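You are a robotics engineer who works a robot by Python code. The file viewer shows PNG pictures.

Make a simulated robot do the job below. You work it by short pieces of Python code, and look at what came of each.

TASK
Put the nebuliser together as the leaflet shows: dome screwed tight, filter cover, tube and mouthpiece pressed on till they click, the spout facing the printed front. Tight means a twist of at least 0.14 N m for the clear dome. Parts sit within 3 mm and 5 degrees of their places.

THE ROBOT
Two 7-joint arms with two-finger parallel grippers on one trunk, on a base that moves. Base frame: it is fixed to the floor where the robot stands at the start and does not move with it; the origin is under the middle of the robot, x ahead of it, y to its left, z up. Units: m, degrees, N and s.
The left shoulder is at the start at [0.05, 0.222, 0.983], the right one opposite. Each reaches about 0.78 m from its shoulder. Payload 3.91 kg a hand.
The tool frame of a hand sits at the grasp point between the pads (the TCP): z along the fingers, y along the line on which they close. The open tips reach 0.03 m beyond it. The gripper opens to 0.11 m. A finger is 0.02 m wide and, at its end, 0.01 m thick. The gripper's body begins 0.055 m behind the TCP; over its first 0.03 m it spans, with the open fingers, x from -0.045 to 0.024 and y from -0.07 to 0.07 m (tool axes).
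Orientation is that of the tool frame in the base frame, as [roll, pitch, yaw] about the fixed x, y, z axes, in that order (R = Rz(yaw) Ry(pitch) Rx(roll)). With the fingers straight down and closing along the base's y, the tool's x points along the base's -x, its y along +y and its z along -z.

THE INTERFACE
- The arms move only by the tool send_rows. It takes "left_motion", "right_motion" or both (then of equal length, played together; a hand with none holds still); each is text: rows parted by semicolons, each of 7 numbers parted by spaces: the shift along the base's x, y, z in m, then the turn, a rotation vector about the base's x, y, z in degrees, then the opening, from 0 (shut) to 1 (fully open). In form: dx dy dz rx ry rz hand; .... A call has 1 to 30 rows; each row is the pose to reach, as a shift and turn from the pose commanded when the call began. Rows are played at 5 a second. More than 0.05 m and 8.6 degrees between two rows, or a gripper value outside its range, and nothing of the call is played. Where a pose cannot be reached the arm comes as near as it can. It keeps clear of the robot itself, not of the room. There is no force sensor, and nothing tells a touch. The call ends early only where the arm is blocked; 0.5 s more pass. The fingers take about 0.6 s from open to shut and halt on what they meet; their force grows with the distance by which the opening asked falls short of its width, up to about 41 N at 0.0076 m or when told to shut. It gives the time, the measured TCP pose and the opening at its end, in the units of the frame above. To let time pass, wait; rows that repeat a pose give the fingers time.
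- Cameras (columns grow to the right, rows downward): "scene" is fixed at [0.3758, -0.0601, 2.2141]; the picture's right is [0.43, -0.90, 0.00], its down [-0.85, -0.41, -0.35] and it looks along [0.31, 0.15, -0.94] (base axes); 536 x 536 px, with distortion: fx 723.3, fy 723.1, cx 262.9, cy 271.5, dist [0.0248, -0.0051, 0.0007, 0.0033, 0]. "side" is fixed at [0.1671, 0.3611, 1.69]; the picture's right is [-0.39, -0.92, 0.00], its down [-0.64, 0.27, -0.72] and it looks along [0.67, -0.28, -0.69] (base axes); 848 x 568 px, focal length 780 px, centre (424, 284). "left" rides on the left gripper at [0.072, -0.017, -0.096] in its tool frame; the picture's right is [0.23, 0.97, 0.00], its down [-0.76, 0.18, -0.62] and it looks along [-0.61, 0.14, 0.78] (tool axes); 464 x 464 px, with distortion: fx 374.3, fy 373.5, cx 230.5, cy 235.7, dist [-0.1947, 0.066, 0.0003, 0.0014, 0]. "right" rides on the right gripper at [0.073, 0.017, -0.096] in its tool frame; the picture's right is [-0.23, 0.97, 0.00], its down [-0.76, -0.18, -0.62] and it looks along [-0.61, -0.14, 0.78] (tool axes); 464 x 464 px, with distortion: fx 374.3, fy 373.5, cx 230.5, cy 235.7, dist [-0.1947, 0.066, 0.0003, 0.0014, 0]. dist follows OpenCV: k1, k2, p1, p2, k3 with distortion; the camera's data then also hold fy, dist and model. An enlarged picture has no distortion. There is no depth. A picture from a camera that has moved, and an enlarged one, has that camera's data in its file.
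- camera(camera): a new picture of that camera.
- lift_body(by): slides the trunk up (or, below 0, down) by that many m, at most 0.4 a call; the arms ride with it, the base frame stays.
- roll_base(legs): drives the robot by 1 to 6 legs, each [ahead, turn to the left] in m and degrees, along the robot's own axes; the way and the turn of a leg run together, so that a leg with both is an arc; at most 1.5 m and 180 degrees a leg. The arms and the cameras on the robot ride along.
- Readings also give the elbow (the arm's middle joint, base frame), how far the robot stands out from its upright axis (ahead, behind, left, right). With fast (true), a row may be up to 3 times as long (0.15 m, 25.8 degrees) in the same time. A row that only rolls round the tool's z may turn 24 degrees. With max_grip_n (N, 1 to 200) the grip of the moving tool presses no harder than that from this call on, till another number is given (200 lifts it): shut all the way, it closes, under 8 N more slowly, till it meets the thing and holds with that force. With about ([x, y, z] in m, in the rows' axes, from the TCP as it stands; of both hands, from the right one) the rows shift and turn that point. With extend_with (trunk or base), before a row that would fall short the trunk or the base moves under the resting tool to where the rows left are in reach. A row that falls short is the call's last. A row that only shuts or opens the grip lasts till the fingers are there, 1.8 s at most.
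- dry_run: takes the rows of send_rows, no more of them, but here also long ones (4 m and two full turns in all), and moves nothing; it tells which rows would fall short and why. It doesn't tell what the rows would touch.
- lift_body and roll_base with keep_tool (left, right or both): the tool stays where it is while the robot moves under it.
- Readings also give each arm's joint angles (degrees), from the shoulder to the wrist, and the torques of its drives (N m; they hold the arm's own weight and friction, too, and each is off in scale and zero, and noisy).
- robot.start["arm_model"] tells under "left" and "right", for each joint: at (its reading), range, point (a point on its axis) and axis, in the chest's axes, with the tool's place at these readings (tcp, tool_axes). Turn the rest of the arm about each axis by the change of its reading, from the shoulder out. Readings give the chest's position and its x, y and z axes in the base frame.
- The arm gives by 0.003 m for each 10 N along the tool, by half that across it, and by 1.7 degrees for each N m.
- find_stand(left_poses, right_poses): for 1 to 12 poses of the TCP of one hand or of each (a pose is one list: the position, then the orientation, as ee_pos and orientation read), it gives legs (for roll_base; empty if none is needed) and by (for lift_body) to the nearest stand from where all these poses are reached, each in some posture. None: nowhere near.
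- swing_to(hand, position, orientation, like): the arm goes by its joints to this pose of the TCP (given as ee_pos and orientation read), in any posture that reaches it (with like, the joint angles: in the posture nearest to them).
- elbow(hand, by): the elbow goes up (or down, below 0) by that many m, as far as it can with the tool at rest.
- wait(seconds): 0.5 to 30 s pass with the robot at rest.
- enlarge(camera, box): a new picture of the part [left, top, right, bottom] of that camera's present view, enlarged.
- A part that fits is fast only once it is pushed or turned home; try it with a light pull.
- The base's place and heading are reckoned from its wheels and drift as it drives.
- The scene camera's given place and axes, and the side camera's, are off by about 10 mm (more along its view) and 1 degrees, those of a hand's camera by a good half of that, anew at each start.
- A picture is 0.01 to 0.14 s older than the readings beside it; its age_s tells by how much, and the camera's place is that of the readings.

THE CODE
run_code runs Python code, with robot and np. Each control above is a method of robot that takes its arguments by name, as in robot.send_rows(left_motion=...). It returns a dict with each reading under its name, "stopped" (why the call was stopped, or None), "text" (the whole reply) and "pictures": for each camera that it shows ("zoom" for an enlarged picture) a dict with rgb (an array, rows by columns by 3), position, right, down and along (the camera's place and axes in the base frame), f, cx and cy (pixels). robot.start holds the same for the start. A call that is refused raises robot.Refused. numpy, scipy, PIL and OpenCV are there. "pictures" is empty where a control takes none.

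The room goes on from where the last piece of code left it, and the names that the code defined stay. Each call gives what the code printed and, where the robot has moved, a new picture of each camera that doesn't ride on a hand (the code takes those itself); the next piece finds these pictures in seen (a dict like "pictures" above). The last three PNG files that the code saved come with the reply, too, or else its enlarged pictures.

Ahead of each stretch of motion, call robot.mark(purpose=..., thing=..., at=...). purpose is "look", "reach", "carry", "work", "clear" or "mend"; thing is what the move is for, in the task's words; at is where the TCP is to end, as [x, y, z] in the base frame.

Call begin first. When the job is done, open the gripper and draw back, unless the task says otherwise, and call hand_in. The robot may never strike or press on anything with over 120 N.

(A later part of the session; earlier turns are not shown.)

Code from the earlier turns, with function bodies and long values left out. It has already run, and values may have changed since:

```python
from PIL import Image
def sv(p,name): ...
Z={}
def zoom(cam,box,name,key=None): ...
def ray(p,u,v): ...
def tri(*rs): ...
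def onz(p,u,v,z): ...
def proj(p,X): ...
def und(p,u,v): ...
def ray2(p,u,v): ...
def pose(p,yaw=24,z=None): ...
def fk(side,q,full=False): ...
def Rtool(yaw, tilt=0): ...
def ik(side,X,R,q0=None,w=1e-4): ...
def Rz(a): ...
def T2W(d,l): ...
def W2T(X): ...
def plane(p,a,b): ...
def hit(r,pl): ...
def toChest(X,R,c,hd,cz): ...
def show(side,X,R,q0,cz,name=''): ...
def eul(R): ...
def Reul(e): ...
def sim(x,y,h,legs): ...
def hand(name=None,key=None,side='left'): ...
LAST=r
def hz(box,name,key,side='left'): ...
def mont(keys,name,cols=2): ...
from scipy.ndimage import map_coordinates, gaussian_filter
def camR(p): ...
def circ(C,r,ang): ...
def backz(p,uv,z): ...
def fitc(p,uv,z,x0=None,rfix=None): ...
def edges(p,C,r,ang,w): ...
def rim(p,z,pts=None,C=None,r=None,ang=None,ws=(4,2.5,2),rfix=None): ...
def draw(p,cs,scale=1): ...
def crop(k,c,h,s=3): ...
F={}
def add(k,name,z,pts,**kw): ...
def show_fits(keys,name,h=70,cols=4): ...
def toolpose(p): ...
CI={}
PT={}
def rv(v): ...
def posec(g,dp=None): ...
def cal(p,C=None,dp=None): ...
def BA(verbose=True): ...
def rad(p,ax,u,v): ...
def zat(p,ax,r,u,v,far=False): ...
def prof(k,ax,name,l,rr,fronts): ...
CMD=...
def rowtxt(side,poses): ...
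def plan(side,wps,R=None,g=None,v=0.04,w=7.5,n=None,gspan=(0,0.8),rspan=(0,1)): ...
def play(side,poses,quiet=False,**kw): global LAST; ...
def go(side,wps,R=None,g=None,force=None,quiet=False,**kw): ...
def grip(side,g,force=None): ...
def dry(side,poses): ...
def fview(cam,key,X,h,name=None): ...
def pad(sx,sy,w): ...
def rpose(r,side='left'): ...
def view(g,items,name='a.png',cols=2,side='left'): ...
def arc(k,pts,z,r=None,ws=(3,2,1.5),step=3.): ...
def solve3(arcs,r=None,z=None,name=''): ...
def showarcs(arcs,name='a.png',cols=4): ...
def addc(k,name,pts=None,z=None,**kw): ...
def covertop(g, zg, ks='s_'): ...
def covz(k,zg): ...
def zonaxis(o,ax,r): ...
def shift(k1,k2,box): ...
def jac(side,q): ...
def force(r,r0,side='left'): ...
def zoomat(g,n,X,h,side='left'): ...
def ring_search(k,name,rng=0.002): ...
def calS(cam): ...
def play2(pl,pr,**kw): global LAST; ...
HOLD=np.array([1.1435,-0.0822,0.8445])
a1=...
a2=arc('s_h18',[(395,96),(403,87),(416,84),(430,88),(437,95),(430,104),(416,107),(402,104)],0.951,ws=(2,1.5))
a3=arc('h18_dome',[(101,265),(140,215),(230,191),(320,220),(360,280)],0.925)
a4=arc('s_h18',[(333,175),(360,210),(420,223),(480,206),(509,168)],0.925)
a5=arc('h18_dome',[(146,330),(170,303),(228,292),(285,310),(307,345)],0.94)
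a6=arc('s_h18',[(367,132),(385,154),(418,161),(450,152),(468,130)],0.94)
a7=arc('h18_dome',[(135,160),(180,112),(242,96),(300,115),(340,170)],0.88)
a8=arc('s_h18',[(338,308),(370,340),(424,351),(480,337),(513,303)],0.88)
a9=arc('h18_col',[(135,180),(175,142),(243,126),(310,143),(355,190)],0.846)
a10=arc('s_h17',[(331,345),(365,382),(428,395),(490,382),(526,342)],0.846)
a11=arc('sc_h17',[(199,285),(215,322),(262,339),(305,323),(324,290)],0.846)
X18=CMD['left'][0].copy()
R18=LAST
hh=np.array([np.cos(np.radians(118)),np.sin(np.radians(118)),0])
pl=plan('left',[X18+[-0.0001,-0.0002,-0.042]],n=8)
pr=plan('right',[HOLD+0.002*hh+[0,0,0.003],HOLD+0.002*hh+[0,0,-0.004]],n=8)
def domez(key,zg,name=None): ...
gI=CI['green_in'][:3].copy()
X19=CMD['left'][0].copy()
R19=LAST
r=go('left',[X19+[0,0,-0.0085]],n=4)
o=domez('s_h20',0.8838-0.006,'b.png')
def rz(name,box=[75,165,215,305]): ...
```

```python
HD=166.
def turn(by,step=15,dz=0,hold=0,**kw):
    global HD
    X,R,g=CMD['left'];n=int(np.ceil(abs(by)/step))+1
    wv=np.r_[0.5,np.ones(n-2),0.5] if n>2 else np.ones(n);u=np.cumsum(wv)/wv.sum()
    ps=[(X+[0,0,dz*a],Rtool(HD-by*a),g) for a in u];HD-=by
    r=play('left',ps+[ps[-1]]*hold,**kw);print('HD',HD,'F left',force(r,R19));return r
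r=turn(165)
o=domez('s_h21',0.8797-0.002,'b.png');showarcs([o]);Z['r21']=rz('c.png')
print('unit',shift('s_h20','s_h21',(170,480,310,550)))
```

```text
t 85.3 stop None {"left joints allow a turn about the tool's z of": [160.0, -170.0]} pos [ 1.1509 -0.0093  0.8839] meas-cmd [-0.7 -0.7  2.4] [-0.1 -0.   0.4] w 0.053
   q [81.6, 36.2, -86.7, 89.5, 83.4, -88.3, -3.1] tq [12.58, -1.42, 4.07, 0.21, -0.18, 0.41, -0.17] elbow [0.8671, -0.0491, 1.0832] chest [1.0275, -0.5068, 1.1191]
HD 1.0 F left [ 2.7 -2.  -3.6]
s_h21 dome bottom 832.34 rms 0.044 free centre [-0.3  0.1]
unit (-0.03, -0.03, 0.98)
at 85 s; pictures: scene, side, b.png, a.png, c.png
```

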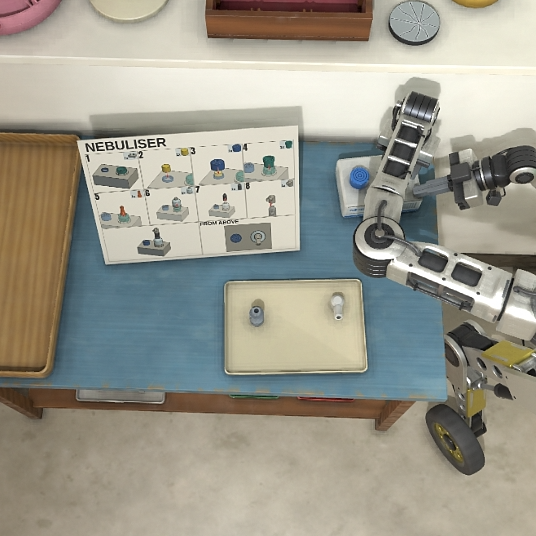

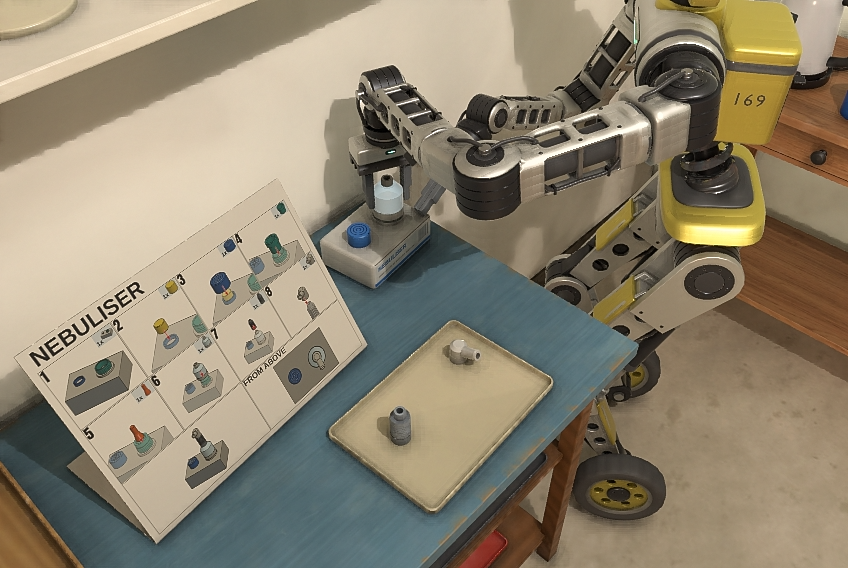

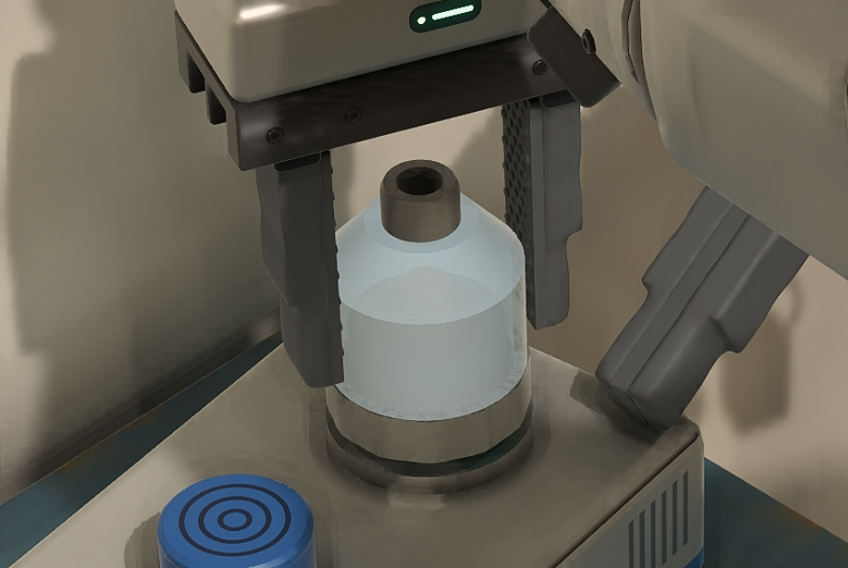

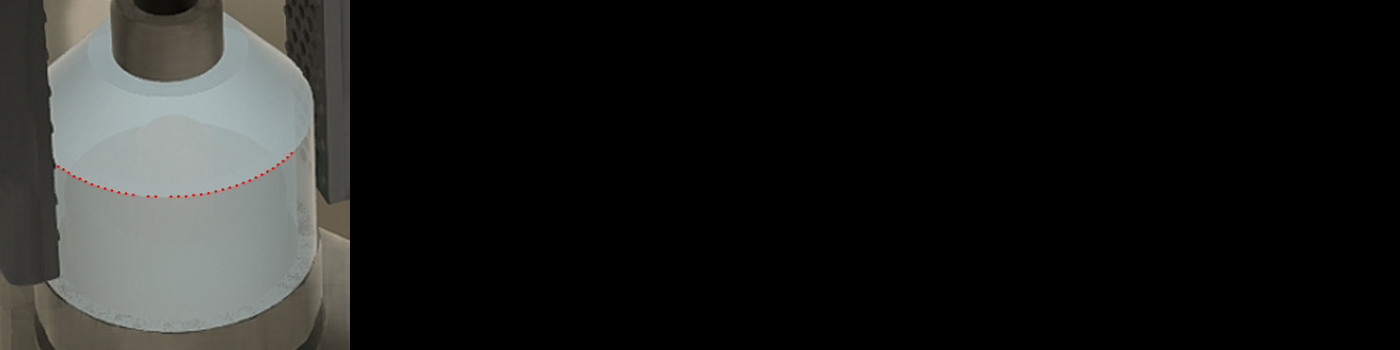

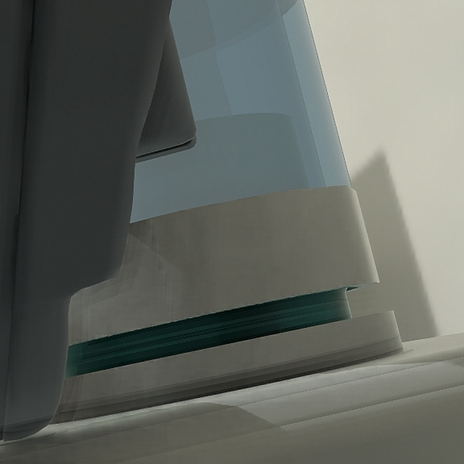

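```python
def check(key,zg):
    o=domez(key,zg,'b.png');sh=shift('s_h20',key,(170,480,310,550));print('unit',sh);return o,sh
r=turn(105)
o,sh=check('s_h22',0.8768)
if abs(r['left_joint torques'][6])<0.27 and abs(sh[0])+abs(sh[1])<1:
    r=turn(52);o,sh=check('s_h23',0.8762)
showarcs([o]);Z['r23']=rz('c.png')
```

```text
t 87.3 stop None {"left joints allow a turn about the tool's z of": [60.0, -280.0]} pos [ 1.1503 -0.0078  0.8826] meas-cmd [-1.3  0.8  1.1] [0.15 0.17 0.1 ] w 0.053
   q [82.6, 36.0, -88.9, 89.3, 84.0, -86.8, -108.2] tq [13.31, -0.98, 4.25, 1.2, 0.15, -0.45, -0.07] elbow [0.8655, -0.0466, 1.0912] chest [1.0289, -0.5078, 1.1228]
HD -104.0 F left [-1.7  0.3  0.3]
s_h22 dome bottom 831.15 rms 0.066 free centre [-0.1 -0. ]
unit (-0.03, -0.03, 0.954)
t 88.7 stop None {"left joints allow a turn about the tool's z of": [10.0, -330.0]} pos [ 1.1523 -0.0093  0.8821] meas-cmd [ 0.7 -0.7  0.6] [ 0.22 -0.01 -0.1 ] w 0.053
   q [83.4, 36.1, -90.1, 89.5, 84.6, -85.9, -160.0] tq [13.39, -0.69, 4.63, 1.03, 0.12, -0.33, -0.15] elbow [0.8676, -0.0482, 1.0954] chest [1.0289, -0.5077, 1.1228]
HD -156.0 F left [-1.1  0.   0.9]
s_h23 dome bottom 830.54 rms 0.051 free centre [-0.1 -0. ]
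unit (-0.02, -0.03, 0.928)
at 89 s; pictures: scene, side, b.png, a.png, c.png
```

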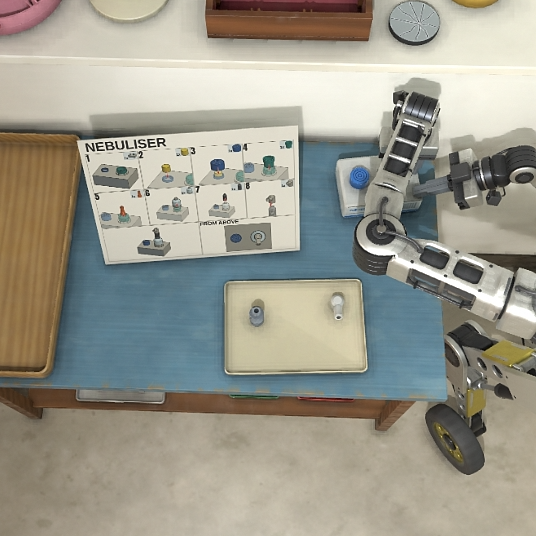

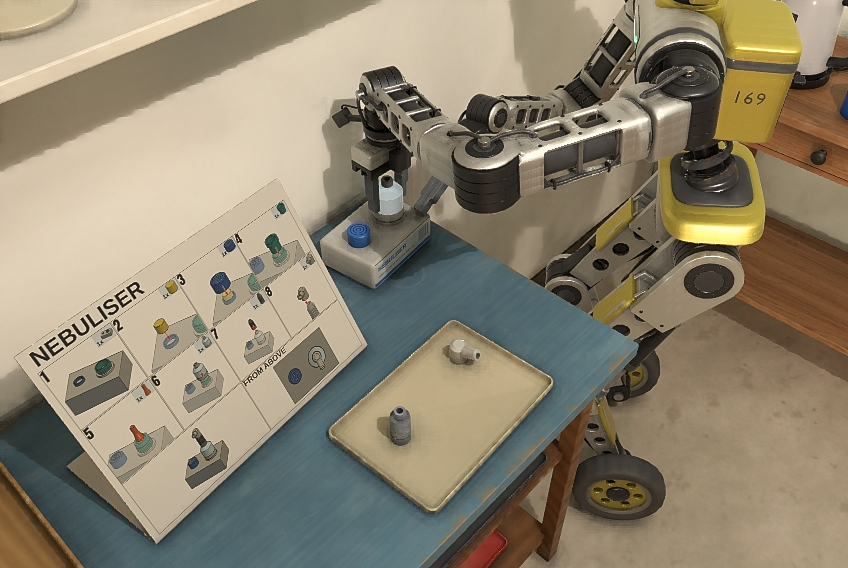

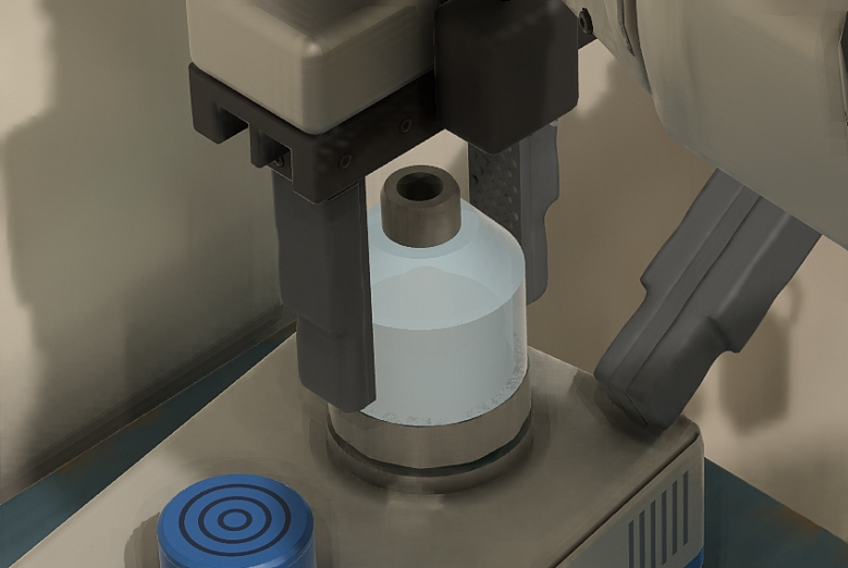

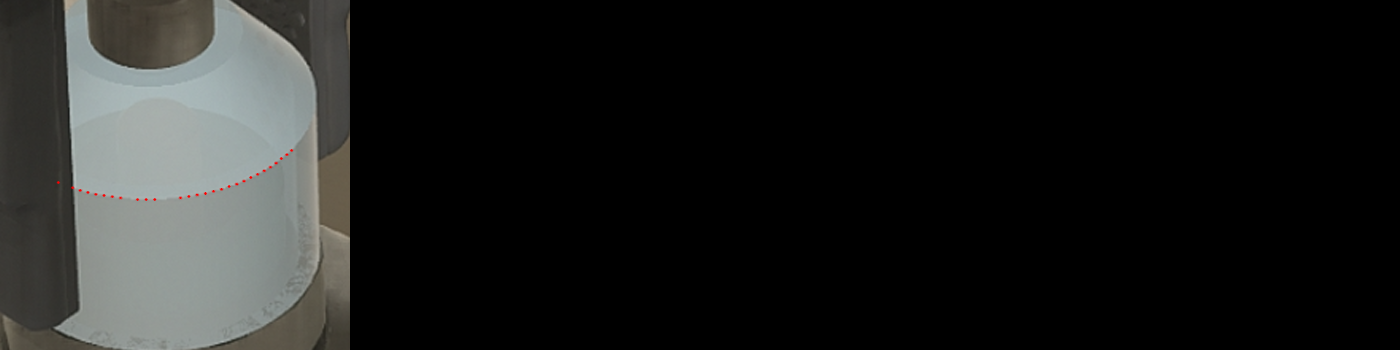

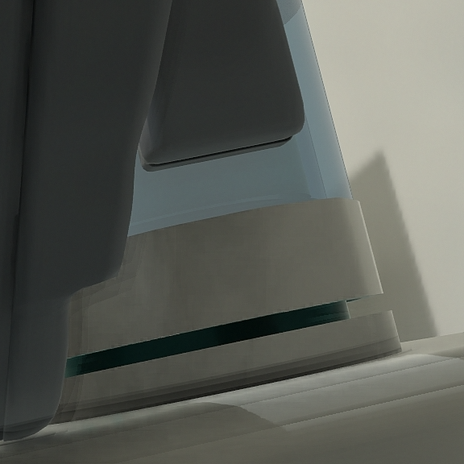

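```python
robot.mark(purpose='work',thing='clear dome',at=[gI[0],gI[1],0.879])
grip('left',0.065/0.11,force=200)
r=turn(-280,step=22,quiet=True)
RF=r
r=grip('left',0,force=12)
o,sh=check('s_h24',0.8762)
X,R,g=CMD['left']
n=10;wv=np.r_[np.ones(n-1),0.5];u=np.cumsum(wv)/wv.sum()
ps=[(X+[0,0,-0.002],Rtool(HD-6),g)]+[(X+[0,0,-0.002],Rtool(HD-6-134*a),g) for a in u];HD-=140
r=play('left',ps);print(HD,force(r,R19))
o,sh=check('s_h25',0.8746)
showarcs([o]);Z['r25']=rz('c.png')
```

```text
t 89.2 stop None {"left joints allow a turn about the tool's z of": [10.0, -330.0]} pos [ 1.1514 -0.0093  0.8812] meas-cmd [-0.2 -0.7 -0.3] [ 0.22 -0.01 -0.2 ] w 0.0651
   q [83.3, 36.1, -90.2, 89.6, 84.5, -85.8, -160.0] tq [13.87, -0.87, 4.34, 0.16, -0.09, -0.16, -0.07] elbow [0.8676, -0.0482, 1.0954] chest [1.0288, -0.5079, 1.1229]
t 92.5 stop None {"left joints allow a turn about the tool's z of": [290.0, -50.0]} pos [ 1.1531 -0.0092  0.8835] meas-cmd [ 1.5 -0.6  2. ] [-0.06  0.08  0.3 ] w 0.0651
HD 124.0 F left [ 0.4 -0.  -0.3]
t 93.6 stop None {"left joints allow a turn about the tool's z of": [290.0, -50.0]} pos [ 1.1527 -0.0094  0.8831] meas-cmd [ 1.1 -0.8  1.6] [0.08 0.06 0.3 ] w 0.0528
   q [77.6, 35.7, -82.2, 89.5, 79.9, -90.4, 119.8] tq [13.68, -0.37, 4.42, 1.02, 0.16, -0.4, -0.1] elbow [0.8666, -0.0499, 1.0726] chest [1.028, -0.5063, 1.1247]
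s_h24 dome bottom 830.55 rms 0.049 free centre [-0.1 -0. ]
unit (-0.01, -0.03, 0.997)
t 96.2 stop None {"left joints allow a turn about the tool's z of": [150.0, -190.0]} pos [ 1.1515 -0.0077  0.8809] meas-cmd [-0.1  0.9  1.4] [ 0. -0. -0.] w 0.0528
   q [81.9, 36.2, -88.1, 89.5, 83.5, -87.1, -20.5] tq [14.25, -2.03, 4.46, 1.44, 0.17, 0.37, -0.18] elbow [0.8624, -0.0461, 1.0879] chest [1.027, -0.5067, 1.1223]
-16.0 [ 0.7 -3.  -1.1]
s_h25 dome bottom 829.04 rms 0.042 free centre [ 0. -0.]
unit (-0.04, -0.04, 0.969)
at 96 s; pictures: scene, side, b.png, a.png, c.png
```

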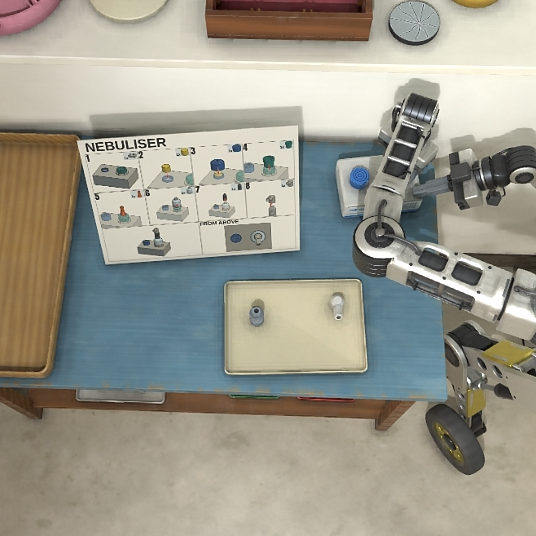

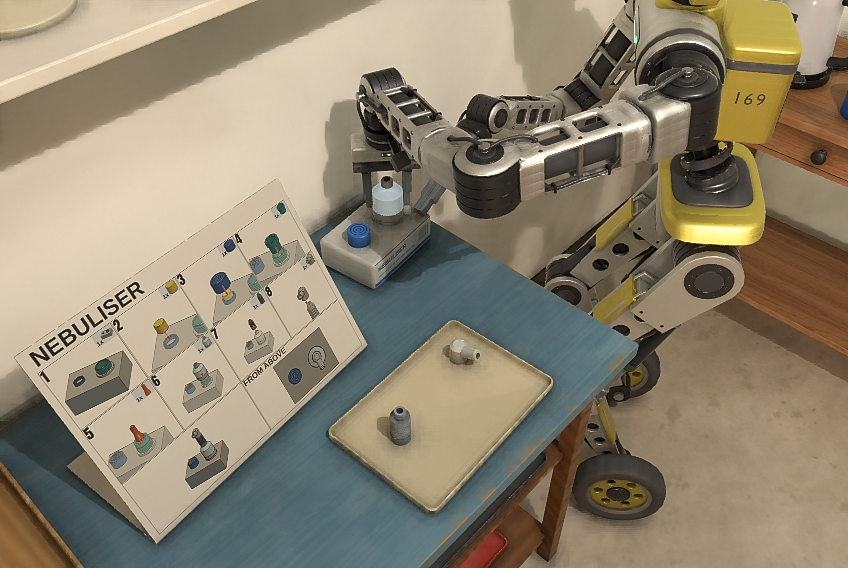

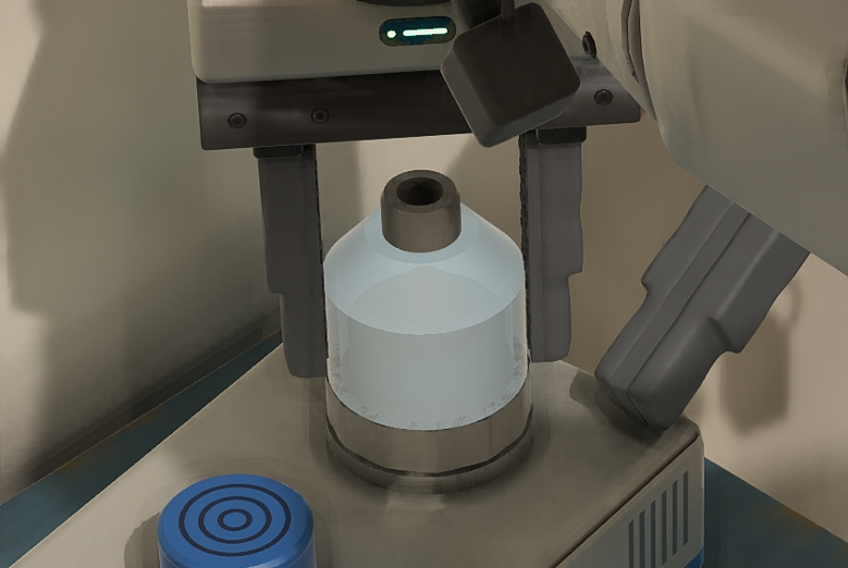

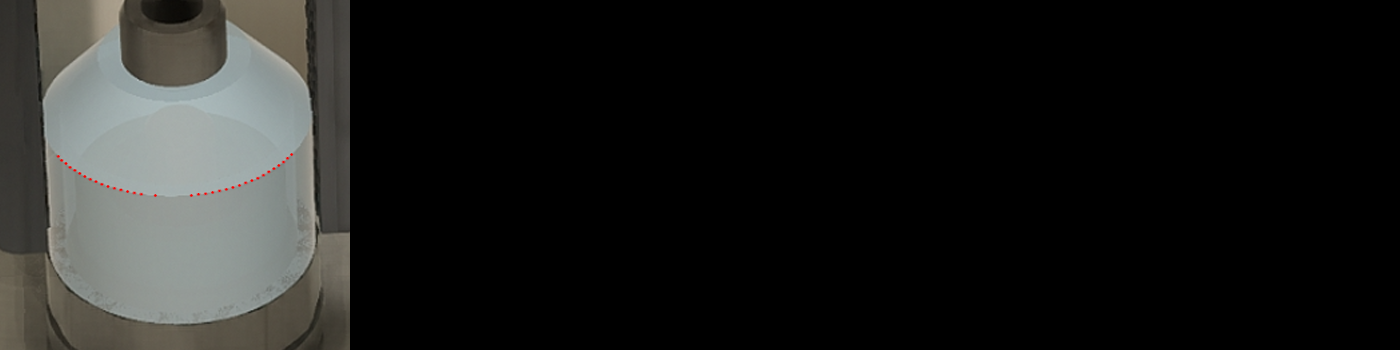

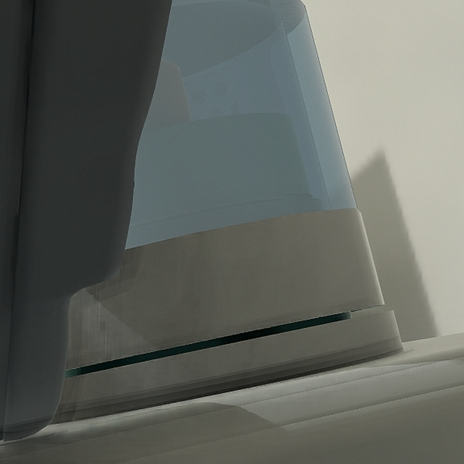

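```python
for i,by in enumerate((55,25,20,15)):
    r=turn(by,step=11)
    o,sh=check('s_h26_%d'%i,0.874)
    if r['left_joint torques'][6]<-0.3 or abs(sh[0])+abs(sh[1])>1: break
showarcs([o]);Z['r26']=rz('c.png')
```

```text
t 97.7 stop None {"left joints allow a turn about the tool's z of": [90.0, -250.0]} pos [ 1.1501 -0.0082  0.8794] meas-cmd [-1.5  0.4 -0.1] [0.09 0.03 0.3 ] w 0.0528
   q [82.8, 36.1, -89.6, 89.3, 84.2, -86.2, -75.0] tq [13.18, -3.34, 4.6, 1.39, 0.35, 0.29, -0.25] elbow [0.8696, -0.0492, 1.0923] chest [1.027, -0.5066, 1.1223]
HD -71.0 F left [-0.1 -3.6 -1.2]
s_h26_0 dome bottom 828.49 rms 0.048 free centre [ 0.1 -0.1]
unit (-0.03, -0.05, 0.946)
t 98.8 stop None {"left joints allow a turn about the tool's z of": [70.0, -270.0]} pos [ 1.1514 -0.0078  0.8791] meas-cmd [-0.2  0.8 -0.4] [ 0.1  -0.01  1.  ] w 0.0528
   q [82.7, 36.1, -89.4, 89.4, 84.0, -86.2, -99.3] tq [14.08, -1.93, 4.74, 1.69, 0.23, -0.55, -0.77] elbow [0.8659, -0.0488, 1.092] chest [1.0274, -0.5065, 1.1222]
HD -96.0 F left [-2.6 -0.   2.3]
s_h26_1 dome bottom 828.6 rms 0.166 free centre [-0.  -0.3]
unit (-2.1, -2.62, 0.93)
at 99 s; pictures: scene, side, b.png, a.png, c.png
```

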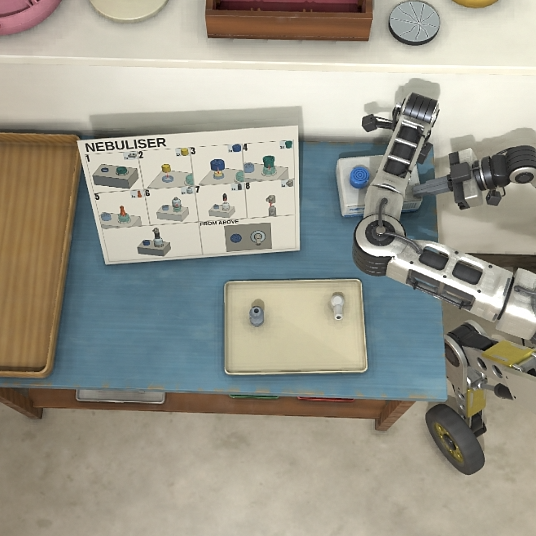

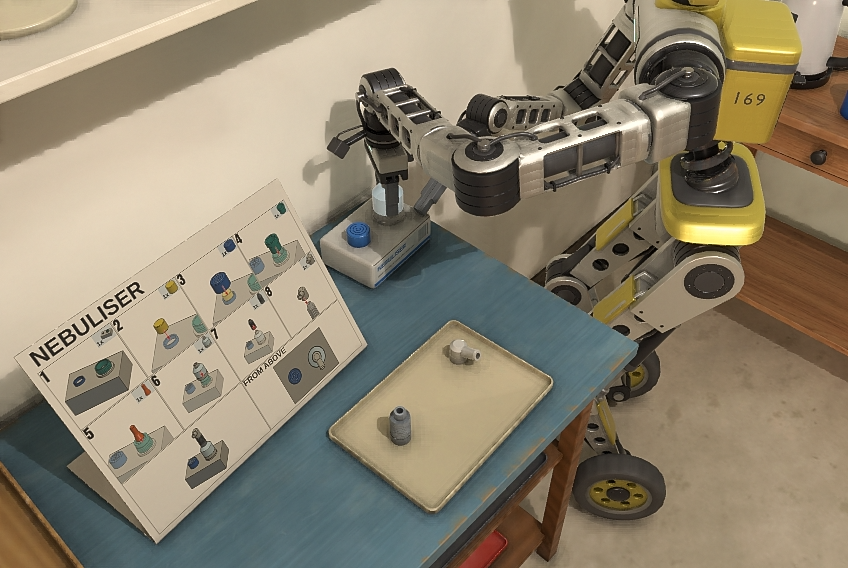

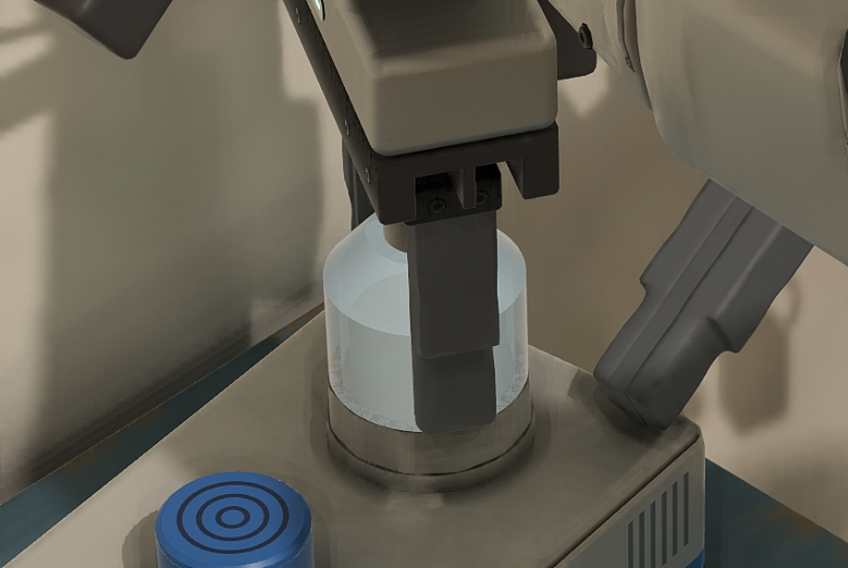

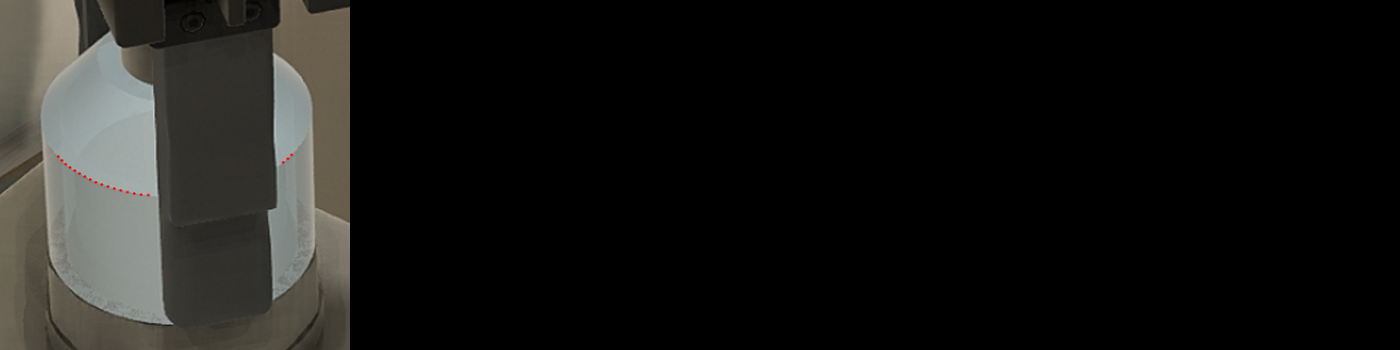

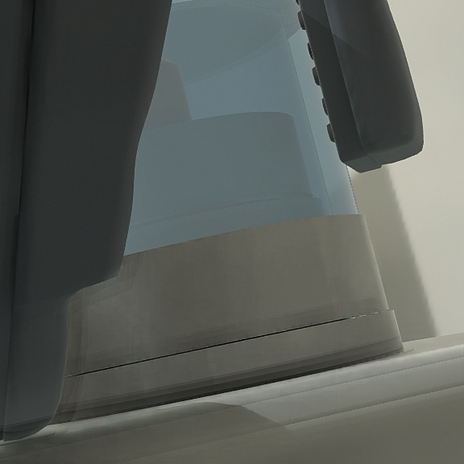

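```python
X,R,g=CMD['left'];X=X.copy()
robot.mark(purpose='clear',thing='clear dome',at=(X+[0,0,0.06]).tolist())
grip('left',0.068/0.11,force=200)
tb=CI['tube_in'][:3]
robot.mark(purpose='reach',thing='tube',at=[tb[0],tb[1],0.813])
pl=plan('left',[X+[0,0,0.035],X+[-0.006,0,0.062],[1.08,0.0,0.955],[0.92,0.04,0.925],[0.77,0.112,0.895],[tb[0]+0.0004,tb[1]-0.0004,0.868]],Rtool(33),0.05/0.11,rspan=(0.08,0.93),gspan=(0.3,0.8))
XR=CMD['right'][0].copy()
nr=12;pr=plan('right',[XR+[0.001,-0.002,0.015],[1.165,-0.125,0.878],[1.2,-0.2,0.895]],Rtool(112.55,60),1.0,n=nr,gspan=(0.45,1.0));pr=pr+[pr[-1]]*(len(pl)-nr)
print(len(pl));r=play2(pl,pr)
view('h27',{'tube':(tb-[0,0,0.025],0.04),'top':(tb,0.014),'mouth':(PT['mouth']-[0.01,0.005,0.005],0.035)},'a.png',2)
fview('side','s_h27',gI+[-0.01,0.015,0.01],0.085,'b.png');fview('scene','sc_h27',gI+[-0.025,0.025,0.0],0.11,'c.png');
```

```text
t 99.5 stop None {"left joints allow a turn about the tool's z of": [70.0, -270.0]} pos [ 1.1523 -0.0087  0.8804] meas-cmd [ 0.7 -0.1  0.9] [0.31 0.07 0.3 ] w 0.0676
   q [82.8, 36.1, -89.3, 89.6, 84.0, -86.3, -99.7] tq [13.37, -0.39, 4.31, 0.11, -0.06, -0.16, -0.14] elbow [0.863, -0.0493, 1.0893] chest [1.0272, -0.5069, 1.1223]
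28
t 105.6 stop None {"left joints allow a turn about the tool's z of": [140.0, -200.0], "right joints allow a turn about the tool's z of": [50.0, -300.0]}
left [0.7465 0.1241 0.868 ] meas-cmd [0.9 0.3 0. ] [-0.2  -0.25 -0.1 ] w 0.051 
   q [73.5, 82.9, -84.1, 74.5, 91.1, -79.5, -33.4] tq [6.05, 2.95, 4.11, -0.26, -0.11, -0.15, -0.04] elbow [-0.0601  0.167 ] 1.1126
right [ 1.1987 -0.2014  0.8939] meas-cmd [-1.3 -1.4 -1.1] [ 0.22 -0.01  0.28] w 0.1101 
   q [6.8, 20.4, -39.5, 133.4, 25.8, -62.9, -1.7] tq [5.35, -0.58, 1.44, 5.15, 0.01, 0.92, -0.04] elbow [ 0.3957 -0.5242] 0.8465
cam-derived tool - cmd [-1.4 -0.1  0.9] [-0.21 -0.14 -0.14]
at 106 s; pictures: scene, side, a.png, b.png, c.png
```

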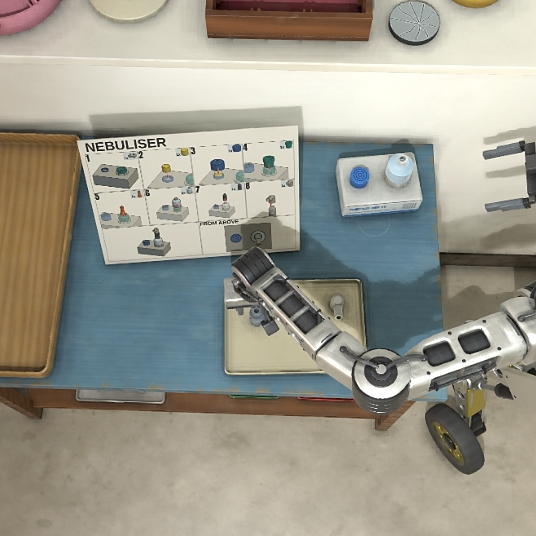

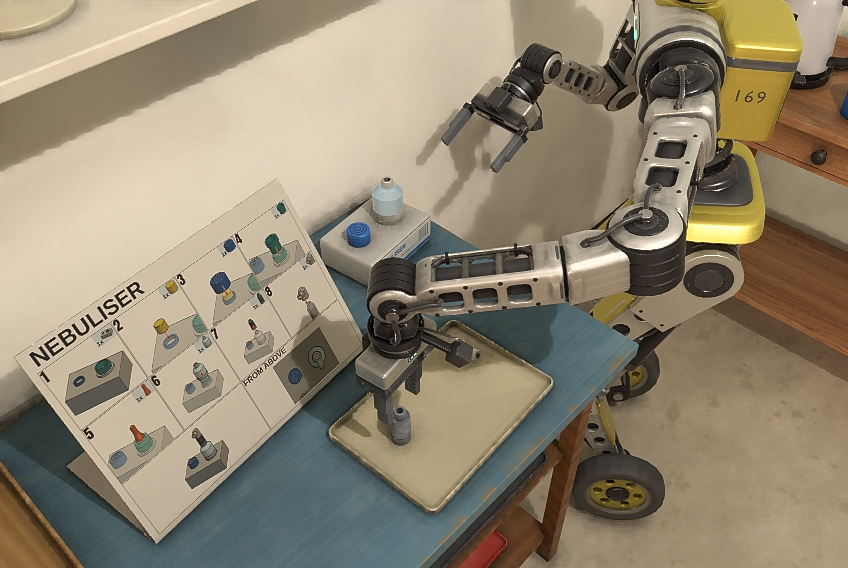

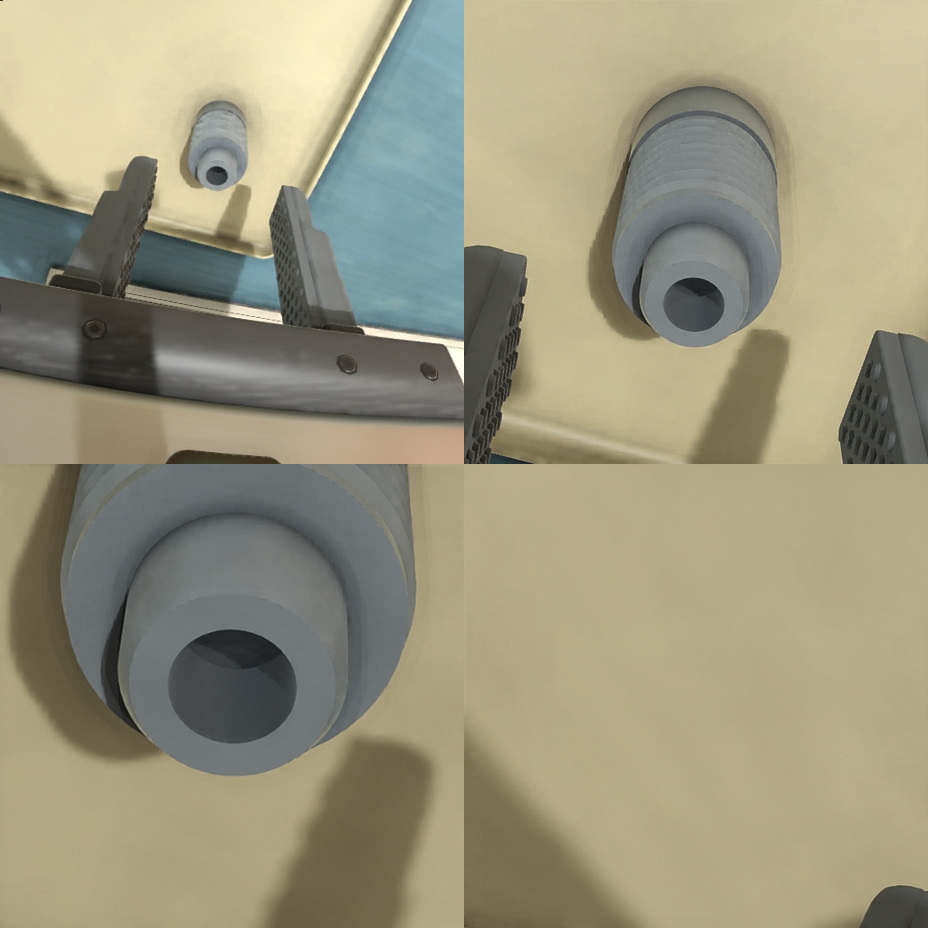

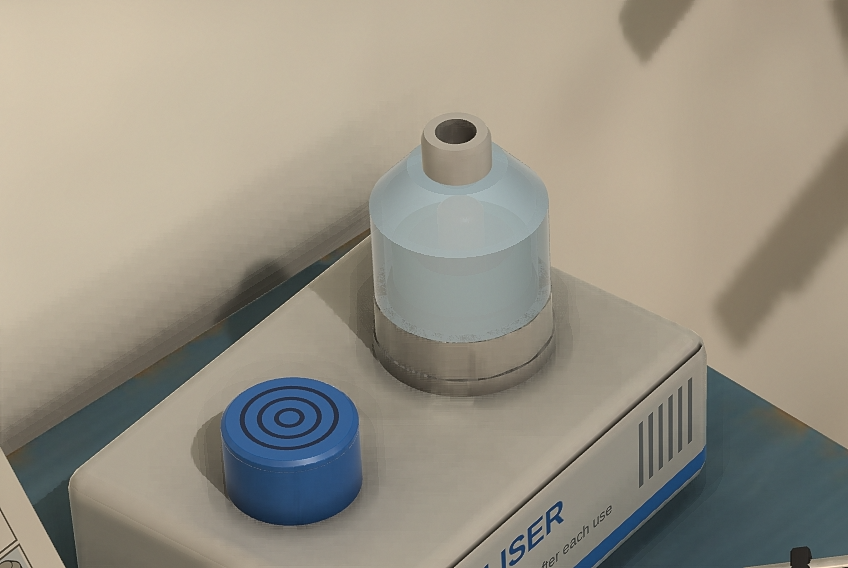

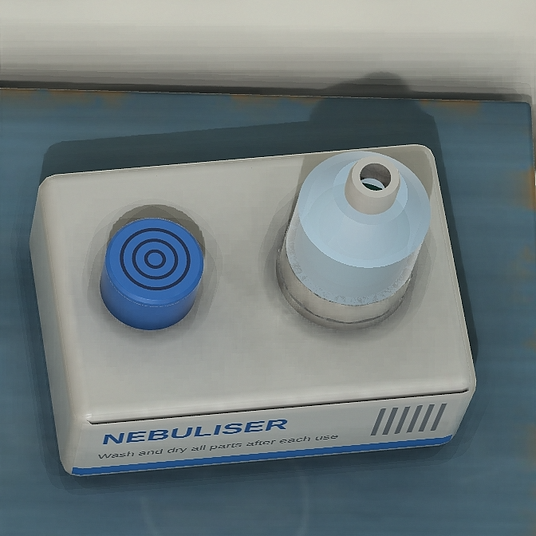

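```python
CI['dome_set']=np.r_[gI[:2],0.8998,0.00615];CI['cov2']=CI['cov_set']+[0.001,0.0005,0,0]
o1=addc('s_h27','dome_set',[(435,131),(476,131),(455,118),(455,144)],ws=(2.5,1.5))
o2=addc('sc_h27','dome_set',[(360,177),(391,177),(375,163),(375,191)],ws=(2,1.5))
o3=ring_search('s_h27','cov2');o4=ring_search('sc_h27','cov2')
o5=addc('h27_top','tube_in',[(168,222),(297,223),(233,165),(233,279)],ws=(3,2))
a1=arc('h27_tube',[(170,140),(195,100),(240,86),(285,102),(308,140)],0.763)
a2=arc('h27_top',[(122,170),(160,80),(235,50),(310,80),(346,170)],0.8127)
BA(False);showarcs([o1,o2,o3,o4,o5,a1,a2])
print(CI['dome_set'],CI['cov2'],CI['tube_in'],posec('h27')[0]-CMD['left'][0])
print('tube bottom',zonaxis(a1,CI['tube_in'],0.015),'spigot foot',zonaxis(a2,CI['tube_in'],0.009),a2['r'])
v=CI['dome_set'][:2]-CI['cov2'][:2];print('line cover->dome',np.degrees(np.arctan2(v[1],v[0])))
v=CI['green_in'][:2]-CI['blue'][:2];print('before',np.degrees(np.arctan2(v[1],v[0])))
```

```text
s_h27 dome_set [ 1.1515 -0.0086  0.8998] 12.25 89 0.034
sc_h27 dome_set [ 1.1517 -0.0086  0.8998] 12.28 89 0.046
s_h27 cov2 [1.1084 0.0609 0.8458] 28.914791737876552 90 0.03038524286987745
sc_h27 cov2 [1.1084 0.061  0.8458] 28.903262706834617 90 0.03298683718400807
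h27_top tube_in [0.7465 0.1236 0.825 ] 9.93 90 0.008
[ 1.1518 -0.0087  0.8997  0.0061] [1.1084 0.0609 0.8459 0.0144] [0.7454 0.124  0.8251 0.005 ] [-0.0001  0.0008 -0.0002]
tube bottom (np.float64(763.94), 0.027) spigot foot (np.float64(814.18), 0.123) 0.009153277062111788
line cover->dome -58.05052191552311
before -57.31911502868242
at 106 s; pictures: a.png
```

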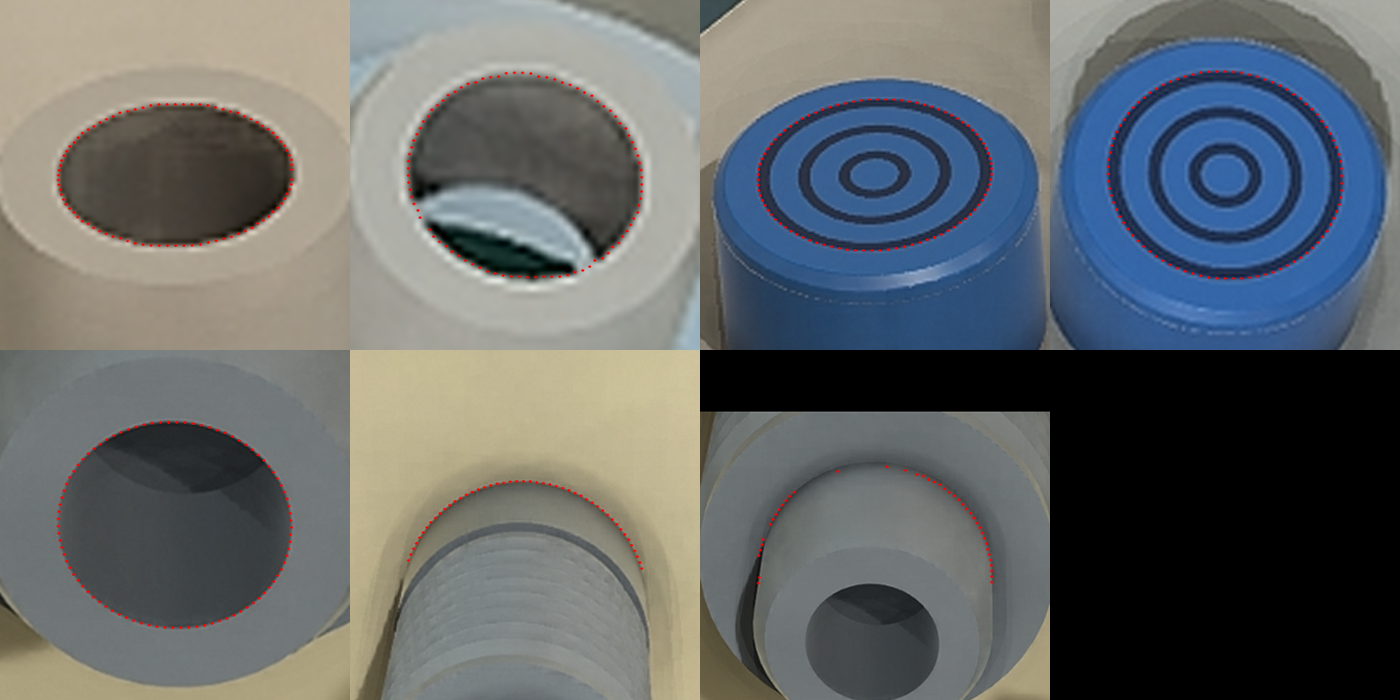

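```python
tb=CI['tube_in'][:3];ds=CI['dome_set'][:3].copy()
err=posec('h27')[0]-CMD['left'][0]
go('left',[np.array([tb[0],tb[1],0.813])-err],g=0.042/0.11,v=0.025,quiet=True)
r=grip('left',0,force=35)
assert 0.025<r['left_grip_width']<0.032
X=CMD['left'][0].copy()
robot.mark(purpose='carry',thing='tube',at=[ds[0],ds[1],0.938])
go('left',[X+[0.002,-0.001,0.03],[0.80,0.095,0.895],[0.96,0.03,0.962],[1.125,-0.004,0.972],np.array([ds[0]+0.0002,ds[1]-0.0004,0.959])])
view('h28',{'tube':(ds+[0,0,0.025],0.045),'top':(ds+[0,0,0.071],0.014),'foot':(ds+[0,0,0.0],0.028),'cov':(CI['cov2'][:3],0.024)},'a.png',3)
fview('side','s_h28',ds+[0,0,0.02],0.065,'b.png')
p=hand('c.png','r28',side='right')
```

```text
t 106.5 stop None {"left joints allow a turn about the tool's z of": [130.0, -200.0]} pos [0.7468 0.1232 0.8126] meas-cmd [ 1.3 -0.1 -0.6] [-0.28 -0.3  -0.1 ] w 0.042
t 107.3 stop None {"left joints allow a turn about the tool's z of": [130.0, -200.0]} pos [0.7467 0.1232 0.8126] meas-cmd [ 1.2 -0.1 -0.6] [-0.28 -0.3  -0.1 ] w 0.0271
   q [66.8, 79.9, -86.4, 70.9, 92.8, -70.6, -34.3] tq [6.55, 3.59, 3.7, -0.75, -0.09, -0.23, -0.03] elbow [0.6593, -0.1327, 1.0993] chest [1.0276, -0.507, 1.1263]
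t 111.0 stop None {"left joints allow a turn about the tool's z of": [200.0, -140.0]} pos [ 1.1519 -0.008   0.96  ] meas-cmd [-0.1  1.1  1. ] [-0.2  -0.25 -0.1 ] w 0.0271
   q [85.5, 35.9, -79.5, 90.1, 86.5, -97.7, 29.1] tq [13.36, -0.63, 4.34, 0.2, -0.08, -0.16, -0.05] elbow [0.8684, -0.0486, 1.1134] chest [1.0282, -0.5069, 1.1284]
cam-derived tool - cmd [-0.6  1.   0. ] [-0.21 -0.11 -0.02]
at 111 s; pictures: scene, side, a.png, b.png, c.png
```

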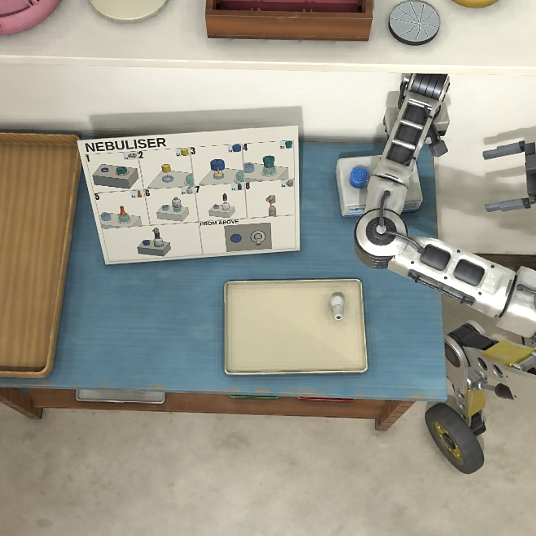

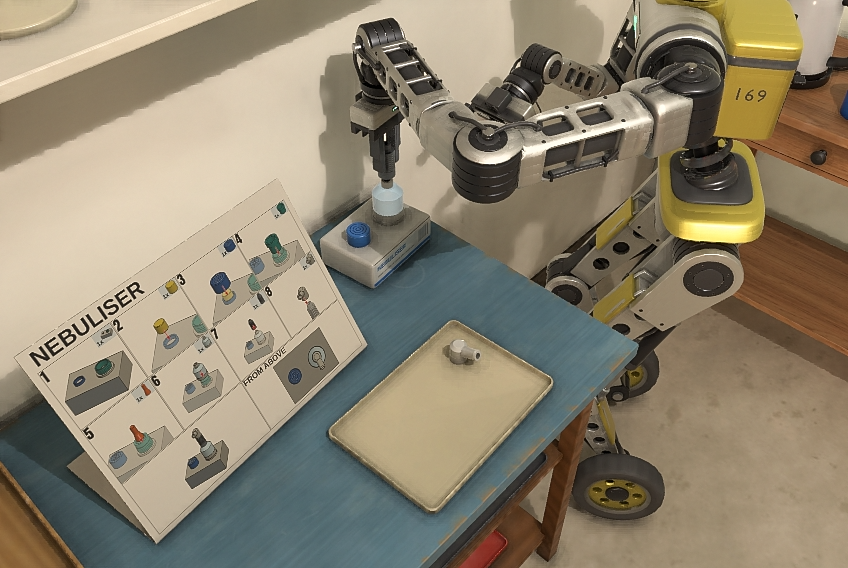

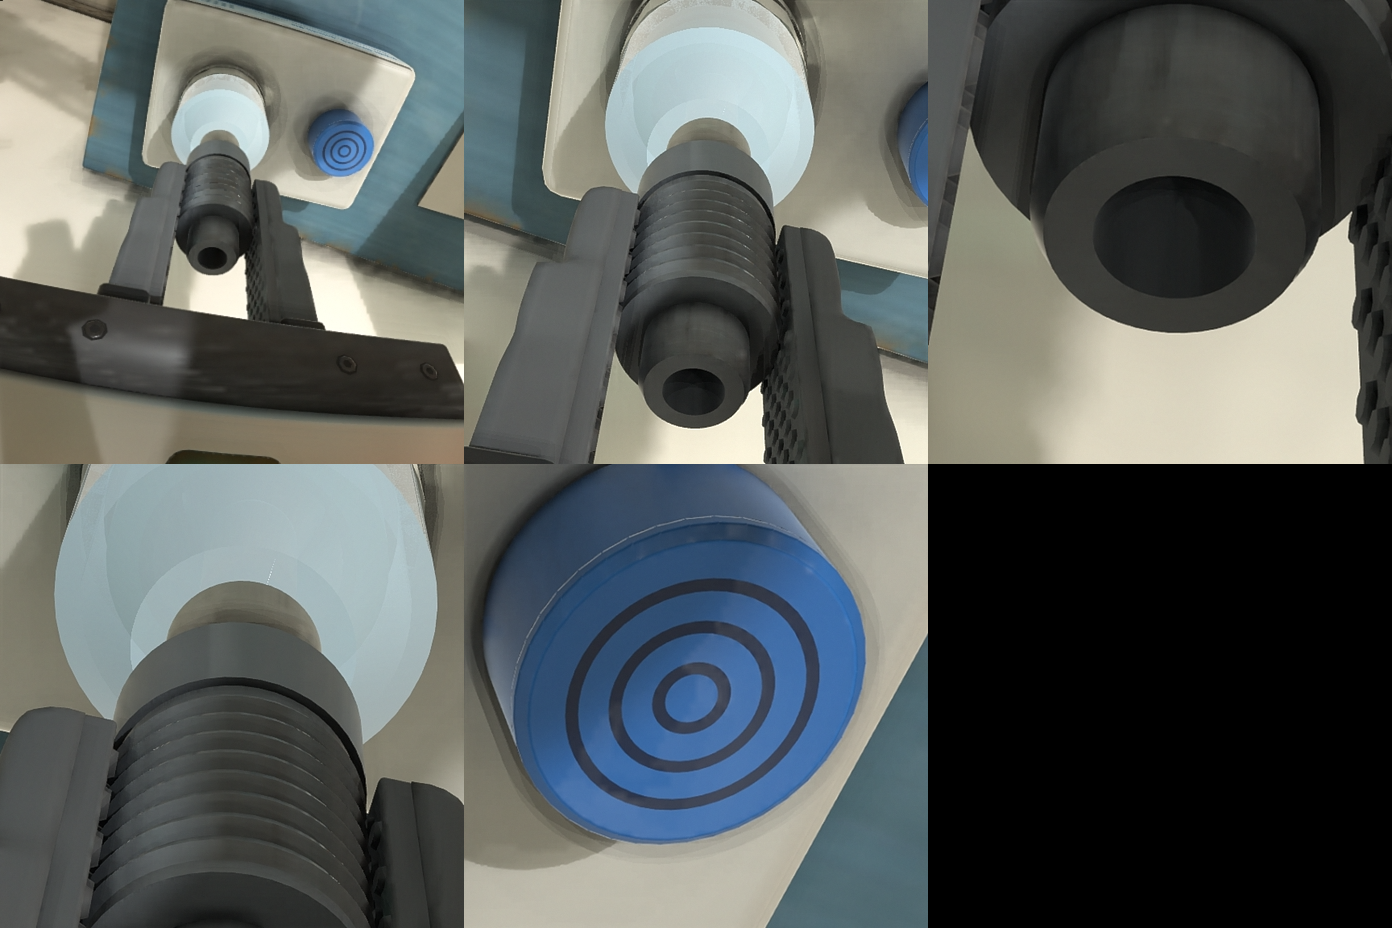

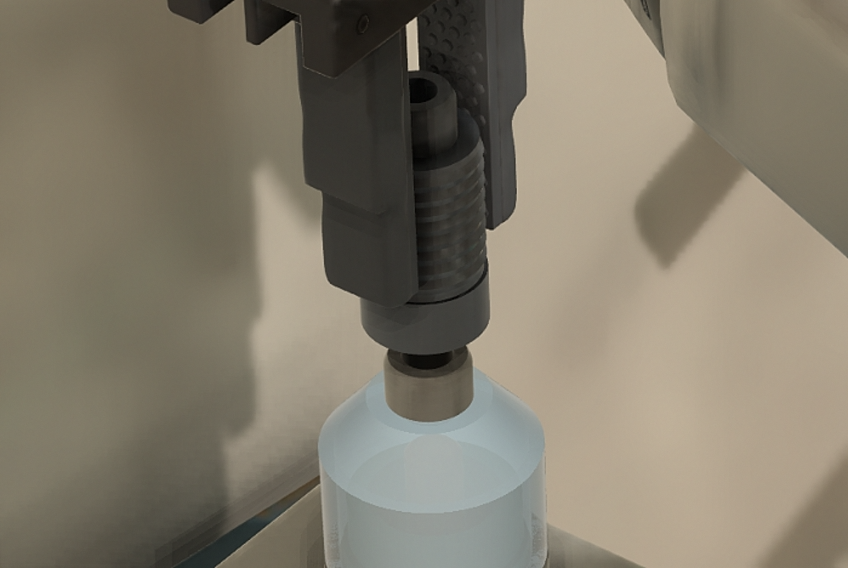

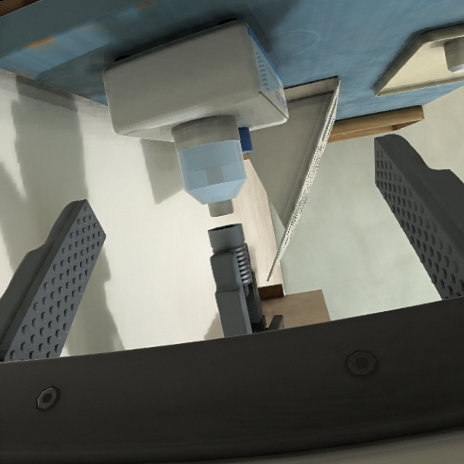

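```python
o1=ring_search('h28_cov','cov2')
a1=arc('h28_foot',[(168,165),(190,133),(242,117),(295,137),(320,180)],0.888)
a2=arc('s_h28',[(386,402),(402,417),(430,422),(458,415),(473,399)],0.888)
a3=arc('h28_foot',[(122,222),(170,172),(242,158),(315,182),(358,245)],0.909)
a4=arc('s_h28',[(362,325),(385,347),(425,355),(466,345),(488,320)],0.909)
a5=arc('h28_top',[(165,237),(190,192),(246,176),(303,195),(327,240),(300,282),(245,297),(188,279),(166,243)],0.971,ws=(4,3,2))
a6=arc('s_h28',[(410,82),(422,79),(435,83),(440,91),(434,100),(422,103),(412,101)],0.971,ws=(2,1.5))
a7=arc('h28_tube',[(142,125),(170,55),(245,27),(320,55),(351,135)],0.874)
a8=arc('s_h28',[(320,460),(355,497),(432,512),(510,495),(544,452)],0.874)
for n,aa in (('spig',[a1,a2]),('t28b',[a3,a4]),('t28t',[a5,a6]),('shoulder',[a7,a8])):
    for a in aa: F[(a['k'],n)]=a
BA(False);showarcs([a1,a2,a3,a4,a5,a6,a7,a8])
for n,aa in (('spigot foot',[a1,a2]),('shoulder',[a7,a8]),('tube bottom',[a3,a4]),('tube top',[a5,a6])): solve3(aa,name=n)
print(CI['dome_set'],posec('h28')[0],CMD['left'][0])
Z['r28z']=rz('c.png',[183,180,263,260])
```

```text
h28_cov cov2 [1.1085 0.0613 0.8459] 28.915048721902757 90 0.013990294604047606
spigot foot [1151.6   -8.6  887.8] D 20.67 rms 0.023
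shoulder [1151.6   -8.6  873.8] D 53.43 rms 0.041
tube bottom [1151.8   -8.6  910.5] D 29.78 rms 0.034
tube top [1151.7   -8.5  972.5] D 9.94 rms 0.031
[ 1.1518 -0.0086  0.8997  0.0061] [ 1.1519 -0.0084  0.9601] [ 1.152  -0.0091  0.959 ]
at 111 s; pictures: a.png, c.png
```

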